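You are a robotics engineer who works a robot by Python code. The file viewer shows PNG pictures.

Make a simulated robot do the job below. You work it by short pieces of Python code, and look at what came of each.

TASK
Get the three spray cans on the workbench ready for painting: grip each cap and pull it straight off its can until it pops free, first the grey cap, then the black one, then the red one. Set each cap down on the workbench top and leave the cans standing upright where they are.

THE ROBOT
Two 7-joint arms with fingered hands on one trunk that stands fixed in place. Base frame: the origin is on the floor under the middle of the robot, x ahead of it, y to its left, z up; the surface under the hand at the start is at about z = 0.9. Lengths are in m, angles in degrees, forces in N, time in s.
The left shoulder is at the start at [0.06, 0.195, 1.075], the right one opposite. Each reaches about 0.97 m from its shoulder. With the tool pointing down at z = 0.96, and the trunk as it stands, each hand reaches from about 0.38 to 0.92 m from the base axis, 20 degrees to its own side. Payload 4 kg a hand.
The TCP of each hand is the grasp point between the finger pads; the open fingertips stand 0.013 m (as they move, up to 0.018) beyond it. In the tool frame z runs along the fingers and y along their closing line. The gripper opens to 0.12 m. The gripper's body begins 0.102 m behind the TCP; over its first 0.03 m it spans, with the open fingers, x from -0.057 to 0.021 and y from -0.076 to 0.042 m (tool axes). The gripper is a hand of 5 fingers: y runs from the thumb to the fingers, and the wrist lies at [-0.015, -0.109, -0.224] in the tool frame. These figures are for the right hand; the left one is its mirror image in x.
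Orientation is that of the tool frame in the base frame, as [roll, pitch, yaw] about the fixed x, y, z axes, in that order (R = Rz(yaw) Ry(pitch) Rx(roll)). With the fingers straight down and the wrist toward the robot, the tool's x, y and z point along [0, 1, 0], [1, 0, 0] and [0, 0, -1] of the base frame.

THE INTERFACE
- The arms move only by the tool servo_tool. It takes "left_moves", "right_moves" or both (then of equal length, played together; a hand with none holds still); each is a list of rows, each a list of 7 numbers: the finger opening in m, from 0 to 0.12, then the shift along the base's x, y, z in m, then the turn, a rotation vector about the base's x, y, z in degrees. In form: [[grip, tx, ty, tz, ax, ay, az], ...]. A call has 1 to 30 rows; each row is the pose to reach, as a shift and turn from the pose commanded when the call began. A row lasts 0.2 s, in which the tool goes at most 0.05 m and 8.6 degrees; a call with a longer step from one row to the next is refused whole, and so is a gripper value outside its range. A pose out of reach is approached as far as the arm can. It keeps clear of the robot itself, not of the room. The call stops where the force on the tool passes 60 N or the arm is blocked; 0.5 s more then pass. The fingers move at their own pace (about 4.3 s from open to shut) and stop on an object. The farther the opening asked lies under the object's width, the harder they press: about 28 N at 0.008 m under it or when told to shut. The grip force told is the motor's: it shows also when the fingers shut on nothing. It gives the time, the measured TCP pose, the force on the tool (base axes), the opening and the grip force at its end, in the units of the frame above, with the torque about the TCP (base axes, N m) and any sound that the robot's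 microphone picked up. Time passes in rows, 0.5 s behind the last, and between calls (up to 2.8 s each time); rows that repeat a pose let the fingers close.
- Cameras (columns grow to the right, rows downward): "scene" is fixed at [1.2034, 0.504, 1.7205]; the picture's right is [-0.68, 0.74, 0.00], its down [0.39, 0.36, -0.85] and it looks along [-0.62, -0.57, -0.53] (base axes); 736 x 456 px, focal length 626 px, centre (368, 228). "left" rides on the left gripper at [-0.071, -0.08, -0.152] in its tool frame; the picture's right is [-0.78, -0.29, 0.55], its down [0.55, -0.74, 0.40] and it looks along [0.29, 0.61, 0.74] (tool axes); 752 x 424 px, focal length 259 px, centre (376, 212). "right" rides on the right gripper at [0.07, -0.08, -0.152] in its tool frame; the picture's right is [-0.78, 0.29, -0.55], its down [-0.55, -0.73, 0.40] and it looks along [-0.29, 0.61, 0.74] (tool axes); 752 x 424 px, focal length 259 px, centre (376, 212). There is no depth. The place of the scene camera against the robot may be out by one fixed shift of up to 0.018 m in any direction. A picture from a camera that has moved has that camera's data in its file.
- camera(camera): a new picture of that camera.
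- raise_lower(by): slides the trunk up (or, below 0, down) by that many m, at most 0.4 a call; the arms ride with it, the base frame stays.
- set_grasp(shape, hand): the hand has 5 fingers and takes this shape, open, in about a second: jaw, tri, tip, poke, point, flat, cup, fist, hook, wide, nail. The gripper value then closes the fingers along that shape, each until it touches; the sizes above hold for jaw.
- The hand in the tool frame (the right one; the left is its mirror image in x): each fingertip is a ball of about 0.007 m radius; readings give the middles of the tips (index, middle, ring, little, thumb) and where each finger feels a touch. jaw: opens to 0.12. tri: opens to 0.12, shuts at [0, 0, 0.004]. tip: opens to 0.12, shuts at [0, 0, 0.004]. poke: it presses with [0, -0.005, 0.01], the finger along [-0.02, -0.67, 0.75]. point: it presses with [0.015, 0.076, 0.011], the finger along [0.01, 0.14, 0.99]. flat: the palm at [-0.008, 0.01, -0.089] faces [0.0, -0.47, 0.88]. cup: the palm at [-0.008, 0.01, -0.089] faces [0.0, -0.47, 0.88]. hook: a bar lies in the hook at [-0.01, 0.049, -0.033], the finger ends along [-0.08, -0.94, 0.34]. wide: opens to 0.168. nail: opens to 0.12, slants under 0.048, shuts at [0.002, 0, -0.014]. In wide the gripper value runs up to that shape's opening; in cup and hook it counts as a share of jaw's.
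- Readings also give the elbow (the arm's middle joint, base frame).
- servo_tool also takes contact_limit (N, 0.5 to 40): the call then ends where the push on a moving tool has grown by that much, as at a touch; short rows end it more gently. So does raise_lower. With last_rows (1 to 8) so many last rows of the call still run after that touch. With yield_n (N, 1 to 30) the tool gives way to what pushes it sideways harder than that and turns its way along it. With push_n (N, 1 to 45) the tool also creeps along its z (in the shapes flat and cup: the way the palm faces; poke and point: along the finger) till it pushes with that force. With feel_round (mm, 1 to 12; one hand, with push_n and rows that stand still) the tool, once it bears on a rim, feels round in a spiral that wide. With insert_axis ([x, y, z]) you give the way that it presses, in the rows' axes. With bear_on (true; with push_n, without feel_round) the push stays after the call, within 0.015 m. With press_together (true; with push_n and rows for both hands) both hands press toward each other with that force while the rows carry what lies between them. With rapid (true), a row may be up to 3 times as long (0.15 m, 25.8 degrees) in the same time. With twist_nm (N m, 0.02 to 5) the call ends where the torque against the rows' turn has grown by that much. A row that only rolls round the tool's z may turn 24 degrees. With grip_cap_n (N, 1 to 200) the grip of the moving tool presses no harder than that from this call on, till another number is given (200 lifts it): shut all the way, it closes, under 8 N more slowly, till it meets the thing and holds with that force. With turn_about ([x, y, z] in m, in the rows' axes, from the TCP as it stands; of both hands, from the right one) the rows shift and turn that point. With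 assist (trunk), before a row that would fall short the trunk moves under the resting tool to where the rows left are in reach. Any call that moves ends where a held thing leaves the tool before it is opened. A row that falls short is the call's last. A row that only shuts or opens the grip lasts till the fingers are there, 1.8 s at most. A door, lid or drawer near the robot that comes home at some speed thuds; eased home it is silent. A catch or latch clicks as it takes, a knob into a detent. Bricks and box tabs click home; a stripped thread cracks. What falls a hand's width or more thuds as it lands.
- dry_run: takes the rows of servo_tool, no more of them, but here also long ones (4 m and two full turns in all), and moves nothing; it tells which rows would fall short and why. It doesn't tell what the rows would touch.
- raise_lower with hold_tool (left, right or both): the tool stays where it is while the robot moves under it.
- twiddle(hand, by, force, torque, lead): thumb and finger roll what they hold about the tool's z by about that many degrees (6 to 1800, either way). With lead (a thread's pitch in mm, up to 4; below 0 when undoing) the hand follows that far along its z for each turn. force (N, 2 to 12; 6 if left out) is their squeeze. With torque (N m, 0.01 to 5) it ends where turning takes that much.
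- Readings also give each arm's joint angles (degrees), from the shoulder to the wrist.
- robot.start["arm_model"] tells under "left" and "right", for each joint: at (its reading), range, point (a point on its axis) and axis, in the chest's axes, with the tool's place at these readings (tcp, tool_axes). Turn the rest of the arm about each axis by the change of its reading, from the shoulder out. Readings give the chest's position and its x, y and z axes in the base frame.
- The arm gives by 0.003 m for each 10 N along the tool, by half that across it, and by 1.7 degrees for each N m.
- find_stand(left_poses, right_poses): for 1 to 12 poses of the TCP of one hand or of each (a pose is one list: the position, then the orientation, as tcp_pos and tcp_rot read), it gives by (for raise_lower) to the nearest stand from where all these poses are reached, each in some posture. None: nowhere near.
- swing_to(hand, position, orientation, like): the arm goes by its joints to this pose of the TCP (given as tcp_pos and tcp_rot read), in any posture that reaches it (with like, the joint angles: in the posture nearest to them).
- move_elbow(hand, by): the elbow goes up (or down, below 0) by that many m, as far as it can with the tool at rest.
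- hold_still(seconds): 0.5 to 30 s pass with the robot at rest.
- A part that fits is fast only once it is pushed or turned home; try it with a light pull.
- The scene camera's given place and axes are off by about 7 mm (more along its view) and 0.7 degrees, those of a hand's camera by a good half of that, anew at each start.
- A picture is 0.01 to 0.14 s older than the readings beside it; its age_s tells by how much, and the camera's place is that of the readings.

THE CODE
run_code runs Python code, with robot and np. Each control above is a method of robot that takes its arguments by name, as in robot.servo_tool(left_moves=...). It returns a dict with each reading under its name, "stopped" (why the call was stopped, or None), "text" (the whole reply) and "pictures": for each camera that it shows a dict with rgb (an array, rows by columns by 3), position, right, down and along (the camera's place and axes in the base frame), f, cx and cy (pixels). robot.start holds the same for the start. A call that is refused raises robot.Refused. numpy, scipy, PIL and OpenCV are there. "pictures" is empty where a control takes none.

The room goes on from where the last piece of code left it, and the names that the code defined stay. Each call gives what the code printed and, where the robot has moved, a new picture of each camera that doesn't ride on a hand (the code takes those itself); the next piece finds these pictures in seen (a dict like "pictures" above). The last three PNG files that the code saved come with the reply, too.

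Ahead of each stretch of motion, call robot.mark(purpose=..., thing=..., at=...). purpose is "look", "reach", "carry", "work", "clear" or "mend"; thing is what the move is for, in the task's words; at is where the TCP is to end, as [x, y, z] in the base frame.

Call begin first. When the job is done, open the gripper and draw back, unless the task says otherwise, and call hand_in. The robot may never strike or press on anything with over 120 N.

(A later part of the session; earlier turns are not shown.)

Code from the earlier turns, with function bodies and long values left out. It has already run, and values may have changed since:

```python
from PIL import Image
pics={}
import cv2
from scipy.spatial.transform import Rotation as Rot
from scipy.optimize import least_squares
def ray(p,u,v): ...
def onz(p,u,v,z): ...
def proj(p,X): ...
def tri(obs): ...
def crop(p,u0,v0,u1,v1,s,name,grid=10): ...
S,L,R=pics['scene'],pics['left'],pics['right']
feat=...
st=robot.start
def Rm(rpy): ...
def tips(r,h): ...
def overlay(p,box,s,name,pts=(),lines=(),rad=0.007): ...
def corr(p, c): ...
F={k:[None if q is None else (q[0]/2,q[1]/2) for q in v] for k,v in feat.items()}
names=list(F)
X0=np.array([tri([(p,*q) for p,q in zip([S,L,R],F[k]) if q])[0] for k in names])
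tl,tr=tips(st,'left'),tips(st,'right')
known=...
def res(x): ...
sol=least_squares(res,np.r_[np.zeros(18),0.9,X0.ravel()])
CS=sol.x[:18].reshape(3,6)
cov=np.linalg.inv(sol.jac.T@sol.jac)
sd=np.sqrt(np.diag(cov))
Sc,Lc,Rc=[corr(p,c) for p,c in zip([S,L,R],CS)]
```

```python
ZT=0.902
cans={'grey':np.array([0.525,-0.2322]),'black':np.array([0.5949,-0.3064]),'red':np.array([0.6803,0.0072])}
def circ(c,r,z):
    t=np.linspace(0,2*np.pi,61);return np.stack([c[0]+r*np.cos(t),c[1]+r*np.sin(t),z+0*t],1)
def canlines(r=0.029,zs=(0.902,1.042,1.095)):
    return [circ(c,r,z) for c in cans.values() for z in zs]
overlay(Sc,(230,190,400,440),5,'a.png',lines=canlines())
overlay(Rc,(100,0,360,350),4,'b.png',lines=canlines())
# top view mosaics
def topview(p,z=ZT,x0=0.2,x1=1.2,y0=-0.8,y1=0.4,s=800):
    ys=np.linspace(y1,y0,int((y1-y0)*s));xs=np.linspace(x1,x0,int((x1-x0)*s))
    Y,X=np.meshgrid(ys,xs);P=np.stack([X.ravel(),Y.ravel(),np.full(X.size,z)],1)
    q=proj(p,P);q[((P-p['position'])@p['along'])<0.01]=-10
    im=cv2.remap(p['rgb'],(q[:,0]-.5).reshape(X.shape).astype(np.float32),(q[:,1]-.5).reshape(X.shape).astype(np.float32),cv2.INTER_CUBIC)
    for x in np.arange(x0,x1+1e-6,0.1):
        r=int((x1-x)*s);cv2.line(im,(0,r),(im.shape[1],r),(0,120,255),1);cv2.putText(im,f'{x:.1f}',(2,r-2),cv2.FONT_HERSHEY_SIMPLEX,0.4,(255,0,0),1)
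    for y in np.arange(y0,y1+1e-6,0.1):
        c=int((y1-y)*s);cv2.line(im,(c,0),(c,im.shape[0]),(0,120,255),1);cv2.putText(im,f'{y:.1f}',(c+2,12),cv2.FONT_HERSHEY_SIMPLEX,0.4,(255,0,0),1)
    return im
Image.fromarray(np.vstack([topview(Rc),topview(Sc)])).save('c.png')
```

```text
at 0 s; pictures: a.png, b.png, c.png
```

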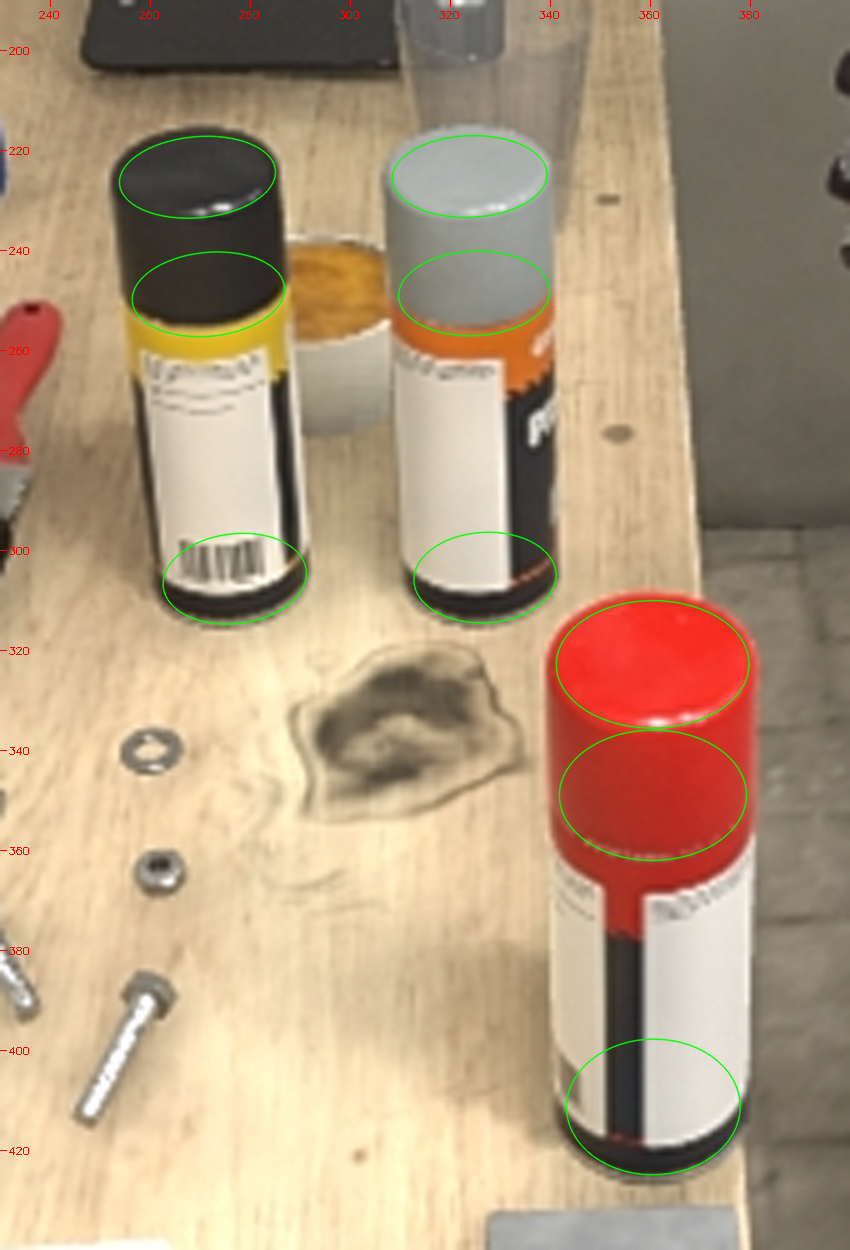

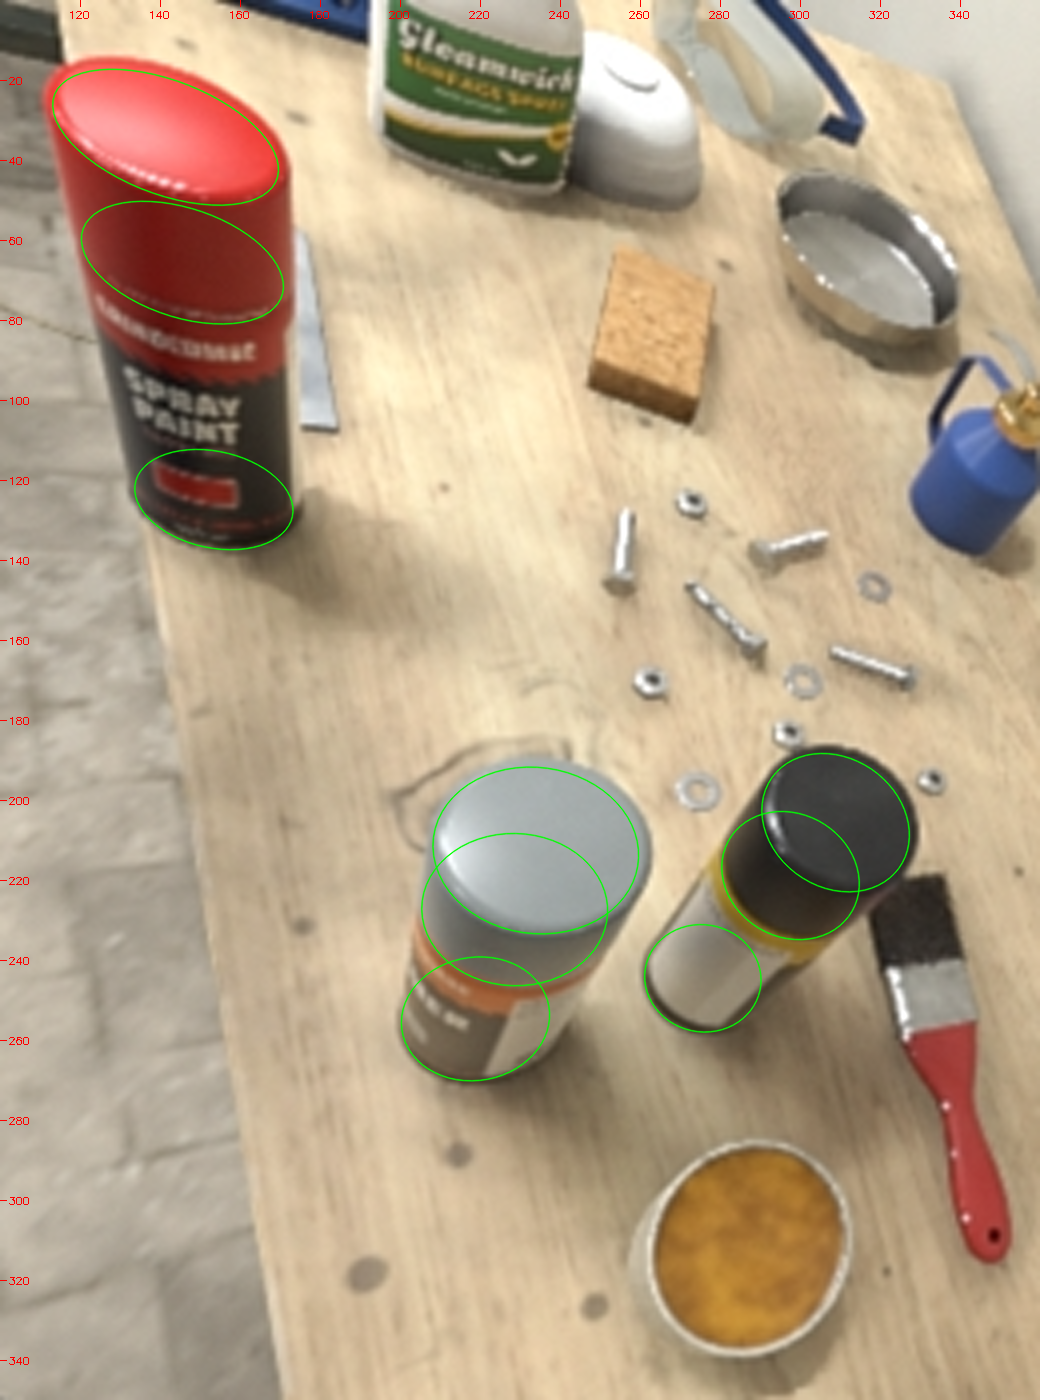

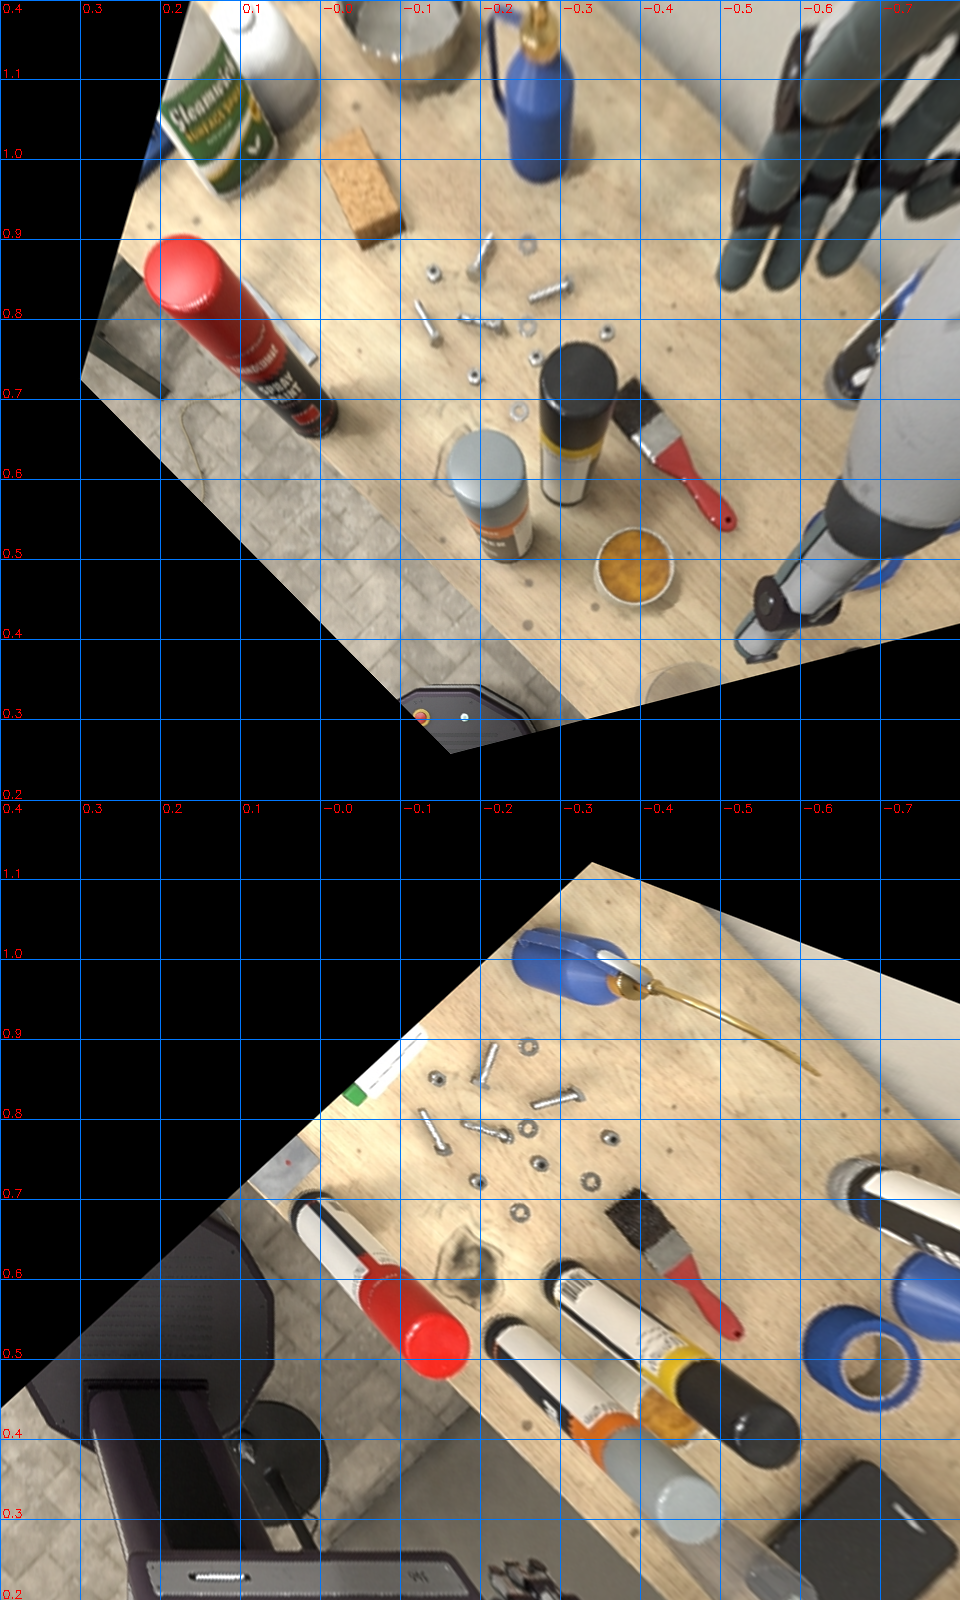

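```python
Rr=Rm(st['right_tcp_rot']);pr=np.array(st['right_tcp_pos'])
for k,a,b in [('th tip',(330.4,93),(333,398)),('th IP',(327,81),(360,378)),('th MCP',(322,66),(412,345)),('ix tip',(280.6,113.6),(389.5,207)),('ix DIP',(280.5,103),(403,192)),('ix PIP',(282.5,85.5),(428,176)),('ix MCP',(297,56),(480,168))]:
    X,e=tri([(Sc,*a),(Rc,*b)]);print(k,Rr.T@(X-pr),e)
print('cup',tri([(Sc,230+318/5,190+288/5),(Rc,100+750/4,1249/4)]))
print('beaker',tri([(Sc,240+443/5,60+660/5),(Rc,273,424)]))
print('spray head',tri([(Sc,271,448),(Lc,308,124)]))
# can silhouettes in the scene picture
def fitcan(name,obs):
    def f(x):
        out=[]
        for p,u,v in obs:
            o,d=ray(p,u,v);n=np.array([-d[1],d[0]]);n/=np.linalg.norm(n)
            out.append(abs((x[:2]-o[:2])@n)-x[2])
        return out
    s=least_squares(f,np.r_[cans[name],0.032]);print(name,s.x,np.round(s.fun*1000,1));return s.x
sa=lambda x,y:(Sc,230+x/5,190+y/5); ra=lambda x,y:(Rc,100+x/4,y/4); la=lambda x,y:(Lc,380+x/4,150+y/4)
g=fitcan('grey',[sa(385,200),sa(552,200),sa(403,560),sa(559,560),ra(424,880),ra(632,905),ra(400,1005),ra(560,1030),la(1240,295)])
b=fitcan('black',[sa(113,200),sa(281,200),sa(151,560),sa(309,540),ra(745,815),ra(897,872),ra(660,940),la(1232,55)])
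r_=fitcan('red',[sa(547,700),sa(759,700),sa(555,1090),sa(749,1090),ra(62,180),ra(292,220),ra(124,460),ra(302,480),la(350,228),la(205,316)])
crop(S,240,0,400,130,7,'a.png');crop(S,380,0,736,360,3,'b.png')
```

```text
th tip [-0.0006 -0.0699  0.0041] [array([0.1, 0.1]), array([ 0.5, -0.2])]
th IP [ 0.0022 -0.0596 -0.0232] [array([0.4, 0.2]), array([ 1.6, -0.5])]
th MCP [ 0.0031 -0.0459 -0.0566] [array([-0., -0.]), array([-0.2,  0. ])]
ix tip [0.0064 0.066  0.0048] [array([-0.3, -0.2]), array([-0.7,  0.1])]
ix DIP [ 0.0097  0.0672 -0.0169] [array([-0.3, -0.3]), array([-0.9,  0.2])]
ix PIP [ 0.0113  0.0608 -0.0484] [array([-0.2, -0.3]), array([-1. ,  0.2])]
ix MCP [ 0.0154  0.0262 -0.0951] [array([-0.3, -0.5]), array([-2.1,  0.5])]
cup (array([ 0.4781, -0.3825,  0.9517]), [array([-0.2, -0. ]), array([-0.2,  0.1])])
beaker (array([ 0.34  , -0.4143,  1.0227]), [array([-1. , -0.2]), array([-1.9,  0.9])])
spray head (array([0.9498, 0.129 , 1.1618]), [array([0.2, 0.1]), array([ 0. , -0.1])])
grey [ 0.5243 -0.2341  0.0313] [-0.   0.4  0.7  0.1 -0.6 -0.7  0.2  0.1 -0.3]
black [ 0.5958 -0.307   0.0306] [ 0.2  0.8  0.8  1.6 -1.  -1.5 -1.7  0.8]
red [0.6809 0.0067 0.0315] [-0.4  1.6  0.2  1.2 -0.3  0.3 -0.6  0.9 -1.  -1.8]
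at 0 s; pictures: a.png, b.png
```

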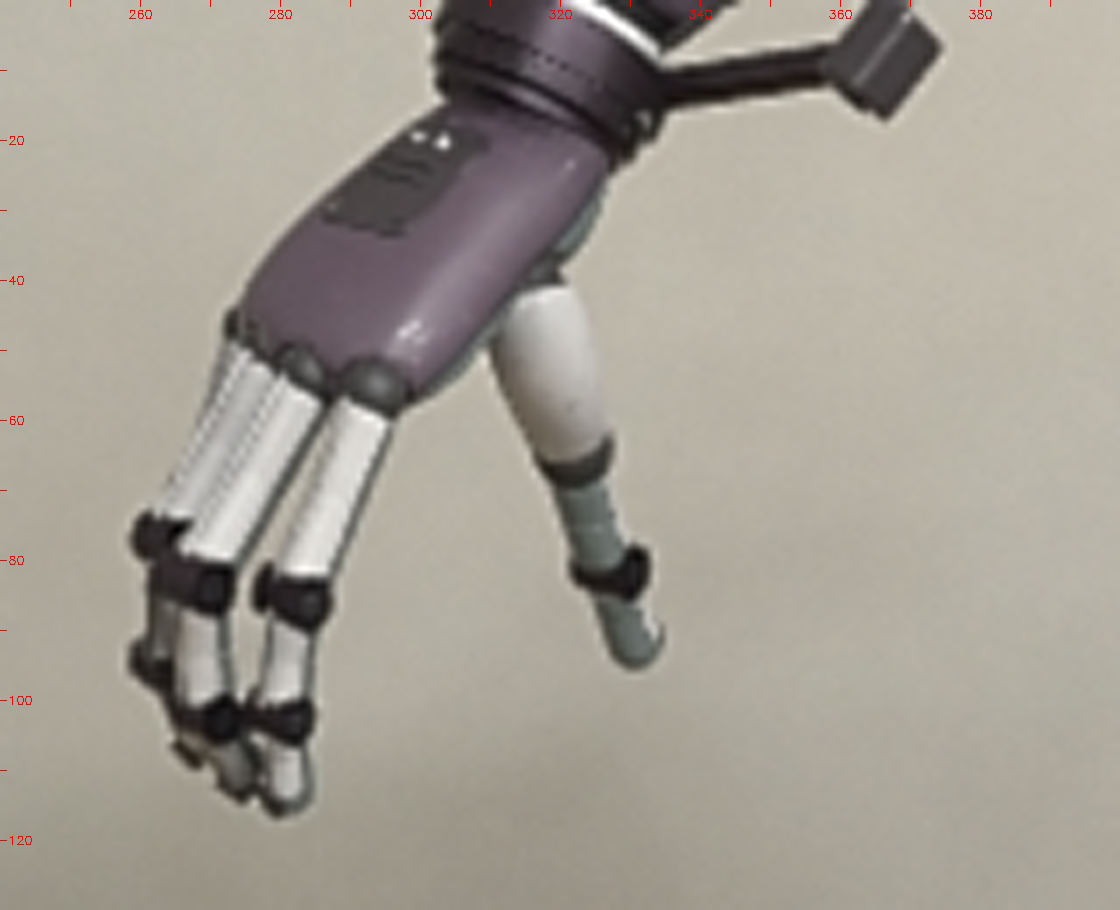

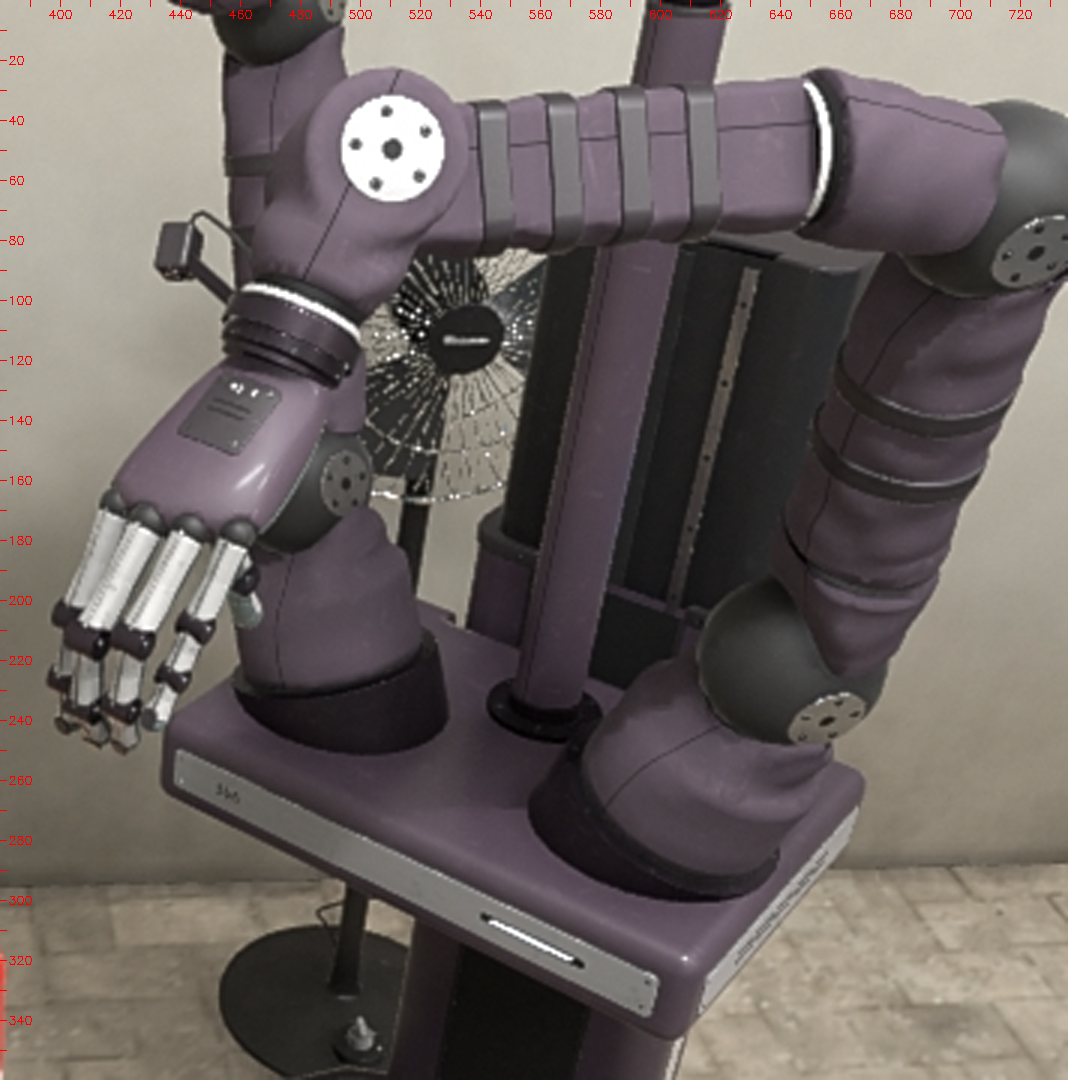

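```python
cans={'grey':np.array([0.5245,-0.2335]),'black':np.array([0.5953,-0.3067]),'red':np.array([0.6806,0.007])}
RC=0.0315; ZTOP=1.098; ZCAP=1.046
AM=st['arm_model'];chest=np.array(st['chest position'])
def fk(h,q):
    m=AM[h];Rt=np.eye(3);t=np.zeros(3);pts=[];axs=[]
    for i in range(7):
        p=np.array(m['point'][i]);a=np.array(m['axis'][i]);a=a/np.linalg.norm(a)
        pts.append(Rt@p+t+chest);axs.append(Rt@a)
        Ri=Rot.from_rotvec(a*np.radians(q[i]-m['at'][i])).as_matrix()
        t=Rt@(p-Ri@p)+t;Rt=Rt@Ri
    return Rt@np.array(m['tcp'])+t+chest,Rt@np.array(m['tool_axes']).T,np.array(pts),np.array(axs)
def ik(h,p,Rg,q0,it=60):
    q=np.array(q0,float);rg=np.array(AM[h]['range'])
    for _ in range(it):
        P,Rq,pts,axs=fk(h,q)
        e=np.r_[p-P,0.3*Rot.from_matrix(Rg@Rq.T).as_rotvec()]
        if np.linalg.norm(e)<2e-4:break
        J=np.vstack([np.cross(axs,P-pts).T,0.3*axs.T])
        dq=J.T@np.linalg.solve(J@J.T+1e-4*np.eye(6),e)
        dq*=min(1,0.15/np.abs(dq).max())
        q=np.clip(q+np.degrees(dq),rg[:,0],rg[:,1])
    return q,np.linalg.norm(e)
def side(h,phi,th):
    f,t=np.radians([phi,th]);a=np.array([np.cos(f),np.sin(f),0]);up=np.array([0,0,1.])
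    z=np.cos(t)*a-np.sin(t)*up;x=np.cos(t)*up+np.sin(t)*a
    if h=='left':x=-x
    return np.stack([x,np.cross(z,x),z],1)
def top(psi):
    return Rm([180,0,90+psi])
def caps(a,b,r1,r2=None,n=6):
    r2=r1 if r2 is None else r2
    return [np.r_[np.array(a)*(1-s)+np.array(b)*s,r1*(1-s)+r2*s] for s in np.linspace(0,1,n)]
def handsph(h,p,Rg,w):
    d=(0.12-w)/2;e=0.005*min(1,d/0.025);o=[];lab=[]
    def add(l,s):o.extend(s);lab.extend([l]*len(s))
    add('thumb',caps([0,-0.068+d,0.003+e],[0.002,-0.06+d*.75,-0.023+e],0.0085,0.011)+caps([0.002,-0.06+d*.75,-0.023+e],[0.003,-0.046+d*.45,-0.057],0.011)+caps([0.003,-0.046+d*.45,-0.06],[0.003,-0.03,-0.11],0.016))
    for x,xm,z in [(0.006,0.014,0.005),(-0.011,-0.008,0.005),(-0.028,-0.028,0),(-0.043,-0.047,-0.017)]:
        ex=0.008 if x==-0.011 else 0.002
        add('finger',caps([x,0.067-d,z+e],[x,0.069+ex-d*.75,z-0.022+e],0.008,0.01,3)+caps([x,0.069+ex-d*.75,z-0.022+e],[(x+xm)/2,0.061+ex-d*.4,z-0.053+e],0.01,0.011,4)+caps([(x+xm)/2,0.061+ex-d*.4,z-0.053+e],[xm,0.026,-0.097],0.011,0.013,5))
        add('palm',caps([xm,0.024,-0.098],[-0.015+(xm+0.015)*.5,-0.05,-0.147],0.016,0.022))
    add('flange',caps([-0.015,-0.055,-0.152],[-0.015,-0.109,-0.224],0.04,0.055))
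    add('cam',[np.r_[0.075,-0.088,-0.162,0.028]]+caps([0.07,-0.085,-0.16],[-0.015,-0.06,-0.16],0.008))
    o=np.array(o)
    if h=='left':o[:,0]*=-1
    o[:,:3]=o[:,:3]@Rg.T+p
    return o,lab
def armsph(h,q):
    _,_,pts,_=fk(h,q)
    o=caps(pts[1],pts[3],0.06,0.06,8)+caps(pts[3],pts[4],0.06,0.045,3)+caps(pts[4],pts[5],0.045,0.05,8)
    return np.array(o),['arm']*len(o)
obst={'grey':(*cans['grey'],RC,ZTOP),'black':(*cans['black'],RC,ZTOP),'red':(*cans['red'],RC,ZTOP),'cup':(0.478,-0.3825,0.047,0.96),'beaker':(0.34,-0.414,0.047,1.03),'sprayer':(0.97,0.13,0.07,1.18),'bottle':(0.71,-0.68,0.04,1.17),'oil':(1.0,-0.28,0.06,1.15)}
def clear(s,lab,skip=()):
    out={}
    for k,(x,y,r,zt) in obst.items():
        if k in skip:continue
        dr=np.hypot(s[:,0]-x,s[:,1]-y)-r;dz=s[:,2]-zt
        d=np.where((dr>0)&(dz>0),np.hypot(dr,dz),np.maximum(dr,dz))-s[:,3]
        i=d.argmin();out[k]=(d[i],lab[i])
    dr=(0.63-(s[:,0]-s[:,1]))/1.414;dz=s[:,2]-ZT
    d=np.where((dr>0)&(dz>0),np.hypot(dr,dz),np.maximum(dr,dz))-s[:,3];i=d.argmin();out['bench']=(d[i],lab[i])
    return out
def body(h,p,Rg,w,q0):
    q,e=ik(h,p,Rg,q0);a,la_=handsph(h,p,Rg,w);b,lb=armsph(h,q)
    return np.vstack([a,b]),la_+lb,q,e
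def pair(a,la_,b,lb):
    D=np.linalg.norm(a[:,None,:3]-b[None,:,:3],axis=2)-a[:,None,3]-b[None,:,3]
    i,j=np.unravel_index(D.argmin(),D.shape);return D[i,j],la_[i],lb[j]
fmt=lambda c,lim=0.06:' '.join(f'{k}:{v[0]*1000:.0f}({v[1]})' for k,v in c.items() if v[0]<lim)
Q0={h:np.array(st[h+'_joint angles']) for h in ('left','right')}
for name,h,phis in [('grey','left',[-80,-95,-110]),('black','left',[-115,-125,-135,-145]),('red','left',[-60,-80,-100]),('grey','right',[10,25,40]),('black','right',[40,55,70]),('red','right',[45,60])]:
    o='right' if h=='left' else 'left'
    for phi in phis:
        for th in (25,40):
            s,lab,q,e=body(h,np.r_[cans[name],0.99],side(h,phi,th),0.085,Q0[h])
            s2,lab2,q2,e2=body(o,np.r_[cans[name],1.082],top(0),0.09,Q0[o])
            pp=pair(s,lab,s2,lab2)
            print(name,h,phi,th,'e%.3f'%e,np.round(q),fmt(clear(s,lab,[name])),'| other %.0f'%(pp[0]*1000),pp[1:])
```

```text
grey left -80 25 e0.030 [  24.   79.   60.  126. -164.   59.  165.] black:35(finger) bench:47(finger) | other 50 ('thumb', 'thumb')
grey left -80 40 e0.000 [   6.   53.   46.  125. -147.   49.  172.] black:35(finger) bench:56(finger) | other 34 ('thumb', 'thumb')
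grey left -95 25 e0.000 [-50.  43. -17. 123. -23. -43.  81.] black:23(finger) bench:47(finger) | other 43 ('finger', 'finger')
grey left -95 40 e0.000 [-70.  46. -36. 121. -30. -31.  92.] black:23(finger) bench:56(finger) | other 27 ('finger', 'finger')
grey left -110 25 e0.000 [ 10.  53.  50. 111.  -9.  -8.  22.] black:15(finger) bench:47(finger) | other 36 ('finger', 'finger')
grey left -110 40 e0.000 [-15.  40.  25. 112. -22.  -7.  45.] black:15(finger) bench:56(finger) | other 18 ('finger', 'finger')
black left -115 25 e0.000 [ -0.  66.  49.  83. -10.   9.  17.] grey:9(thumb) red:37(flange) bench:47(finger) | other 34 ('finger', 'finger')
black left -115 40 e0.000 [-14.  57.  33.  84. -20.  10.  33.] grey:10(thumb) bench:56(finger) | other 15 ('finger', 'finger')
black left -125 25 e0.000 [-3. 71. 49. 69.  3. 27. -0.] grey:11(thumb) red:10(flange) bench:47(finger) | other 30 ('finger', 'finger')
black left -125 40 e0.000 [-11.  63.  40.  72. -10.  25.  12.] grey:11(thumb) red:41(flange) bench:56(finger) | other 9 ('finger', 'finger')
black left -135 25 e0.000 [-8. 76. 46. 52.  7. 46. -7.] grey:12(thumb) red:-5(arm) bench:47(finger) | other 27 ('finger', 'finger')
black left -135 40 e0.000 [-13.  69.  41.  58.  -4.  41.  -1.] grey:12(thumb) red:31(flange) bench:56(finger) | other 4 ('palm', 'finger')
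black left -145 25 e0.000 [-18.  86.  47.  24.   5.  69.  -9.] grey:11(thumb) red:-3(arm) bench:47(finger) | other 23 ('palm', 'finger')
black left -145 40 e0.000 [-17.  78.  43.  38.  -4.  59.  -8.] grey:11(thumb) red:29(arm) bench:56(finger) | other -1 ('palm', 'finger')
red left -60 25 e0.015 [  51.   77.   68.  122. -164.   50.  156.] bench:47(finger) | other 40 ('thumb', 'thumb')
red left -60 40 e0.000 [  31.   43.   45.  120. -150.   38.  172.] bench:56(finger) | other 23 ('thumb', 'thumb')
red left -80 25 e0.000 [ 20.  38.  33. 114. -29. -20.  53.] bench:47(finger) | other 50 ('thumb', 'thumb')
red left -80 40 e0.000 [-11.  32.   0. 113. -33. -16.  66.] bench:56(finger) | other 34 ('thumb', 'thumb')
red left -100 25 e0.000 [ 28.  49.  43.  85.  30.  26. -22.] bench:47(finger) | other 40 ('finger', 'finger')
red left -100 40 e0.000 [19. 42. 37. 90. 12. 20. -5.] bench:56(finger) | other 24 ('finger', 'finger')
grey right 10 25 e0.000 [107. -44. 120. 144.  52. -45.  72.] black:19(finger) cup:26(finger) bench:47(finger) | other -16 ('arm', 'arm')
grey right 10 40 e0.000 [ 94. -68. 102. 144.  23. -13. 104.] black:19(finger) cup:31(finger) bench:56(finger) | other -49 ('arm', 'arm')
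grey right 25 25 e0.024 [ 55.  16.  64. 147.  34. -64.  29.] black:13(finger) cup:14(finger) bench:47(finger) | other 32 ('thumb', 'thumb')
grey right 25 40 e0.000 [ 99. -42. 103. 147.  21. -28.  76.] black:12(finger) cup:25(finger) bench:56(finger) | other -1 ('arm', 'arm')
grey right 40 25 e0.058 [-12.   8. -17. 147.   1. -51.  55.] black:3(finger) cup:10(finger) beaker:39(flange) bench:47(finger) | other 33 ('thumb', 'thumb')
grey right 40 40 e0.000 [ 89.   5.  91. 142.  37. -30.  10.] black:4(finger) cup:27(finger) bench:56(finger) | other 12 ('thumb', 'thumb')
black right 40 25 e0.000 [ -92.  -32. -100.  132.   15.  -32.   10.] grey:12(thumb) cup:13(palm) beaker:-11(flange) bench:47(finger) | other 33 ('thumb', 'thumb')
black right 40 40 e0.000 [ 66.  13.  59. 125.  36. -20.  -1.] grey:12(thumb) cup:41(palm) beaker:44(flange) bench:56(finger) | other 12 ('thumb', 'thumb')
black right 55 25 e0.000 [ 15.  18. -23. 115. 106.  45. -72.] grey:11(thumb) cup:22(palm) beaker:-14(flange) bench:47(finger) | other 38 ('thumb', 'thumb')
black right 55 40 e0.000 [ 24.  12.  -3. 113.  91.  21. -64.] grey:12(thumb) cup:50(palm) beaker:38(flange) bench:56(finger) | other 20 ('thumb', 'thumb')
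black right 70 25 e0.000 [ 24.  23. -13. 102.  85.  51. -58.] grey:16(thumb) cup:34(palm) beaker:9(flange) bench:47(finger) | other 44 ('thumb', 'thumb')
black right 70 40 e0.000 [ 23.  16.  -4. 104.  68.  34. -50.] grey:17(thumb) beaker:49(flange) bench:56(finger) | other 28 ('thumb', 'thumb')
red right 45 25 e0.000 [110. -64. 125. 118.  15. -35.  99.] bench:47(finger) | other 29 ('arm', 'arm')
red right 45 40 e0.000 [  27.   52.   52.  122. -141.   64.  172.] grey:54(arm) bench:56(finger) | other 15 ('thumb', 'thumb')
red right 60 25 e0.000 [-12.  34.   7. 117.  11. -36.  43.] grey:35(flange) bench:47(finger) | other 40 ('thumb', 'thumb')
red right 60 40 e0.000 [  30.   45.   46.  120. -149.   40.  171.] grey:35(arm) bench:56(finger) | other 23 ('thumb', 'thumb')
at 0 s; pictures: none, as the robot has not moved
```

```python
from scipy.interpolate import CubicSpline, PchipInterpolator
from scipy.spatial.transform import Slerp
cmd={h:[np.array(st[h+'_tcp_pos']),Rm(st[h+'_tcp_rot']),0.12] for h in ('left','right')}
last=st
def path(h,wps,n,ts=None,start=None):
    """smooth path through waypoints (p,R,w); ts = optional fractions"""
    W=[start or cmd[h]]+[list(w) for w in wps]
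    P=np.array([w[0] for w in W],float);Rs=Rot.from_matrix([w[1] for w in W]);G=[w[2] for w in W]
    if ts is None:
        d=[max(np.linalg.norm(P[i+1]-P[i]),0.3*(Rs[i+1]*Rs[i].inv()).magnitude(),1e-4) for i in range(len(P)-1)]
        ts=np.r_[0,np.cumsum(d)]/sum(d)
    else: ts=np.r_[0,ts]
    ts[-1]=1
    u=np.arange(1,n+1)/n;s=np.clip(u*u*(3-2*u),0,1)
    pp=PchipInterpolator(ts,P)(s);rr=Slerp(ts,Rs)(s).as_matrix();gg=np.interp(s,ts,G)
    return [[a,b,c] for a,b,c in zip(pp,rr,gg)]
def torows(h,T):
    p0,R0,_=cmd[h]
    return [[float(w)]+[float(v) for v in p-p0]+[float(v) for v in Rot.from_matrix(Rg@R0.T).as_rotvec(degrees=True)] for p,Rg,w in T]
def check(TL=None,TR=None,skipL=(),skipR=(),lim=0.04):
    n=len(TL or TR);TL=TL or [cmd['left']]*n;TR=TR or [cmd['right']]*n
    ql,qr=last['left_joint angles'],last['right_joint angles']
    for i in range(n):
        a,la_,ql,e1=body('left',TL[i][0],TL[i][1],max(TL[i][2],0.06),ql);b,lb,qr,e2=body('right',TR[i][0],TR[i][1],max(TR[i][2],0.06),qr)
        pp=pair(a,la_,b,lb)
        print(i,'L',TL[i][0].round(3),fmt(clear(a,la_,skipL),lim),'| R',TR[i][0].round(3),fmt(clear(b,lb,skipR),lim),'| pair %.0f'%(pp[0]*1000),pp[1],pp[2],'IK!' if max(e1,e2)>0.002 else '')
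def show(r):
    print('t',r['clock'],'stopped:',r['stopped'])
    for h in ('left','right'):
        print(h,r[h+'_tcp_pos'],r[h+'_tcp_rot'],'F',r[h+'_contact_force'],'T',r[h+'_ft_torque'],'w',r[h+'_grip_width'],'gf',r[h+'_gripper_force'])
def go(TL=None,TR=None,dry=False,**kw):
    global last
    a={}
    if TL:a['left_moves']=torows('left',TL)
    if TR:a['right_moves']=torows('right',TR)
    if dry:
        print(robot.dry_run(**a)['text']);return
    r=robot.servo_tool(**a,**kw);last=r
    for h,T in (('left',TL),('right',TR)):
        if T:
            cmd[h]=[np.array(T[-1][0]),T[-1][1],T[-1][2]]
            if r['stopped']: cmd[h][0]=np.array(r[h+'_tcp_pos']);cmd[h][1]=Rm(r[h+'_tcp_rot'])
    print(r['text']);return r
def adir(phi): return np.array([np.cos(np.radians(phi)),np.sin(np.radians(phi)),0])
UP=np.array([0,0,1.]);ZH=0.988
RLg=side('left',-103,30);RRg=top(-10)
pg=np.r_[cans['grey'],ZH]
preL=pg-adir(-103)*0.065+UP*0.02
TL=path('left',[(preL-adir(-103)*0.07+UP*0.06,Slerp([0,1],Rot.from_matrix([cmd['left'][1],RLg]))(0.75).as_matrix(),0.1),(preL,RLg,0.09)],15)
TR=path('right',[(np.r_[cans['grey'],1.145],RRg,0.09)],15)
check(TL,TR,lim=0.08);go(TL,TR,dry=True)
```

```text
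0 L [0.563 0.045 1.235]  | R [ 0.45  -0.353  1.286]  | pair 222 cam cam 
1 L [0.563 0.038 1.226]  | R [ 0.453 -0.349  1.28 ]  | pair 217 cam cam 
2 L [0.563 0.028 1.213]  | R [ 0.457 -0.342  1.273]  | pair 210 cam cam 
3 L [0.562 0.014 1.195]  | R [ 0.462 -0.333  1.262]  | pair 201 cam cam 
4 L [ 0.562 -0.002  1.175] red:63(finger) | R [ 0.469 -0.323  1.25 ]  | pair 190 cam cam 
5 L [ 0.561 -0.021  1.153] red:41(finger) | R [ 0.476 -0.312  1.237]  | pair 178 cam cam 
6 L [ 0.56  -0.042  1.13 ] red:27(finger) | R [ 0.483 -0.3    1.223]  | pair 167 cam cam 
7 L [ 0.558 -0.063  1.107] red:17(finger) | R [ 0.491 -0.288  1.209]  | pair 156 cam cam 
8 L [ 0.556 -0.085  1.085] red:17(finger) | R [ 0.498 -0.276  1.195]  | pair 147 cam cam 
9 L [ 0.554 -0.106  1.064] red:27(finger) | R [ 0.505 -0.265  1.182] grey:71(finger) black:70(finger) | pair 140 cam cam 
10 L [ 0.551 -0.126  1.046] grey:78(thumb) red:43(finger) | R [ 0.511 -0.255  1.17 ] grey:58(finger) black:58(finger) | pair 133 cam cam 
11 L [ 0.546 -0.144  1.03 ] grey:61(finger) red:55(palm) | R [ 0.517 -0.246  1.16 ] grey:49(finger) black:49(finger) | pair 128 cam cam 
12 L [ 0.543 -0.158  1.018] grey:47(finger) red:64(palm) bench:79(finger) | R [ 0.521 -0.239  1.152] grey:42(finger) black:43(finger) | pair 123 finger finger 
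13 L [ 0.54  -0.167  1.011] grey:39(finger) black:79(finger) red:71(palm) bench:71(finger) | R [ 0.524 -0.235  1.147] grey:38(finger) black:39(finger) | pair 116 finger finger 
14 L [ 0.539 -0.17   1.008] grey:36(finger) black:76(finger) red:74(palm) bench:68(finger) | R [ 0.524 -0.234  1.145] grey:36(finger) black:38(finger) | pair 114 finger finger 
every row is in reach
left fingertips at the last pose, as now bent (base frame): [[0.601, -0.191, 1.012], [0.603, -0.183, 0.997], [0.607, -0.171, 0.985], [0.613, -0.149, 0.981], [0.472, -0.156, 1.008]]
right fingertips at the last pose, as now bent (base frame): [[0.59, -0.238, 1.141], [0.587, -0.255, 1.141], [0.585, -0.272, 1.146], [0.584, -0.287, 1.164], [0.457, -0.221, 1.144]]
at 0 s; pictures: scene
```

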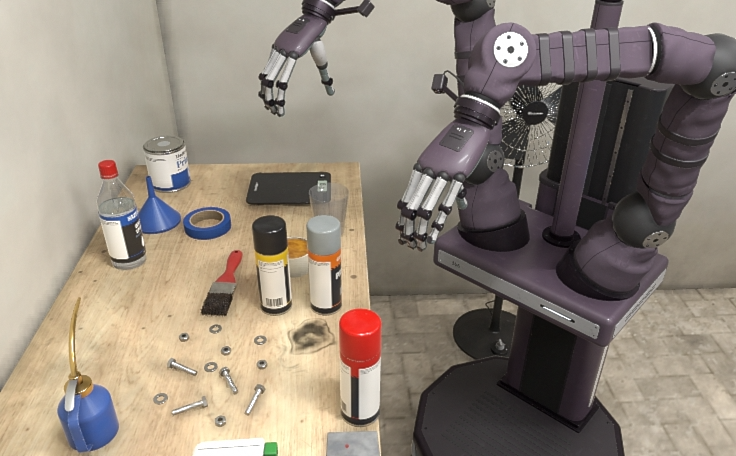

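```python
TL=path('left',[(np.array([0.539,-0.108,1.085]),Slerp([0,1],Rot.from_matrix([cmd['left'][1],RLg]))(0.70).as_matrix(),0.095),(preL,RLg,0.09)],15)
check(TL,TR,lim=0.05)
robot.mark(purpose='reach',thing='spray can with the grey cap',at=[float(v) for v in pg])
r=go(TL,TR)
log=[]
def snap():
    out=[]
    for c,cs in zip(['scene','left','right'],CS):
        p=robot.camera(camera=c)['pictures'][c];out.append(p)
    log.append((out,last))
    return [corr(p,cs) for p,cs in zip(out,CS)]
s1,l1,r1=snap()
CL=lambda:canlines(RC,(ZT+0.002,ZCAP,ZTOP-0.004))
overlay(s1,(200,60,480,340),4,'a.png',list(tips(last,'left'))+list(tips(last,'right')),CL())
overlay(l1,(0,0,752,424),2,'b.png',tips(last,'left'),CL())
overlay(r1,(0,0,752,424),2,'c.png',list(tips(last,'left'))+list(tips(last,'right')),CL())
```

```text
0 L [0.562 0.044 1.236]  | R [ 0.45  -0.353  1.286]  | pair 221 cam cam 
1 L [0.56  0.036 1.229]  | R [ 0.453 -0.349  1.28 ]  | pair 213 cam cam 
2 L [0.557 0.023 1.217]  | R [ 0.457 -0.342  1.273]  | pair 201 cam cam 
3 L [0.553 0.006 1.202]  | R [ 0.462 -0.333  1.262]  | pair 187 cam cam 
4 L [ 0.549 -0.013  1.184]  | R [ 0.469 -0.323  1.25 ]  | pair 172 cam cam 
5 L [ 0.546 -0.034  1.164]  | R [ 0.476 -0.312  1.237]  | pair 157 cam cam 
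6 L [ 0.543 -0.056  1.142]  | R [ 0.483 -0.3    1.223]  | pair 143 cam cam 
7 L [ 0.54  -0.077  1.119] red:44(finger) | R [ 0.491 -0.288  1.209]  | pair 131 cam cam 
8 L [ 0.539 -0.098  1.096] red:42(finger) | R [ 0.498 -0.276  1.195]  | pair 122 cam cam 
9 L [ 0.539 -0.118  1.074] red:48(finger) | R [ 0.505 -0.265  1.182]  | pair 117 cam cam 
10 L [ 0.539 -0.135  1.053]  | R [ 0.511 -0.255  1.17 ]  | pair 116 cam cam 
11 L [ 0.539 -0.15   1.035]  | R [ 0.517 -0.246  1.16 ] grey:49(finger) black:49(finger) | pair 118 cam cam 
12 L [ 0.539 -0.161  1.021] grey:43(finger) | R [ 0.521 -0.239  1.152] grey:42(finger) black:43(finger) | pair 119 finger finger 
13 L [ 0.539 -0.168  1.011] grey:38(finger) | R [ 0.524 -0.235  1.147] grey:38(finger) black:39(finger) | pair 115 finger finger 
14 L [ 0.539 -0.17   1.008] grey:36(finger) | R [ 0.524 -0.234  1.145] grey:36(finger) black:38(finger) | pair 114 finger finger 
clock: 4.4
left_tcp_pos: [0.5367, -0.1691, 1.0086]
left_tcp_rot: [179.9, 60.1, 76.9]
left_contact_force: [0.2, -0.2, -0.5]
left_ft_torque: [0.01, 0.0, -0.01]
left_grip_width: 0.0898
left_gripper_force: 0.0
left_shape: jaw
left_fingertips: [[-0.0061, 0.0523, 0.0051], [0.0105, 0.0521, 0.0048], [0.0272, 0.0529, -0.0009], [0.0424, 0.0555, -0.0155], [-0.0002, -0.0529, 0.0041]]
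left_joint angles: [10.5, 39.1, 45.1, 118.3, -9.0, -10.4, 29.7]
left_elbow: [0.3018, 0.3012, 1.3106]
right_tcp_pos: [0.5237, -0.2324, 1.146]
right_tcp_rot: [-179.9, 0.1, 80.0]
right_contact_force: [-0.6, -0.2, -0.8]
right_ft_torque: [0.0, 0.03, 0.02]
right_grip_width: 0.088
right_gripper_force: 0.1
right_shape: jaw
right_fingertips: [[0.0056, 0.0517, 0.0044], [-0.0109, 0.0523, 0.0055], [-0.0272, 0.0529, -0.0002], [-0.0424, 0.0553, -0.0152], [0.0003, -0.0516, 0.004]]
right_joint angles: [17.5, -6.9, 33.5, 119.6, -43.7, 43.1, 46.6]
right_elbow: [0.0565, -0.2938, 1.4172]
left joints allow a turn about the tool's z of: [230.0, -180.0]
right joints allow a turn about the tool's z of: [130.0, -150.0]
trunk travel left (down, up): [-0.497, 0.093]
chest position: [0.0026, 0.0002, 1.0748]
chest axes: [[1.0, 0.0, -0.0015], [0.0, 1.0, 0.0003], [0.0015, -0.0003, 1.0]]
at 4 s; pictures: scene, a.png, b.png, c.png
```

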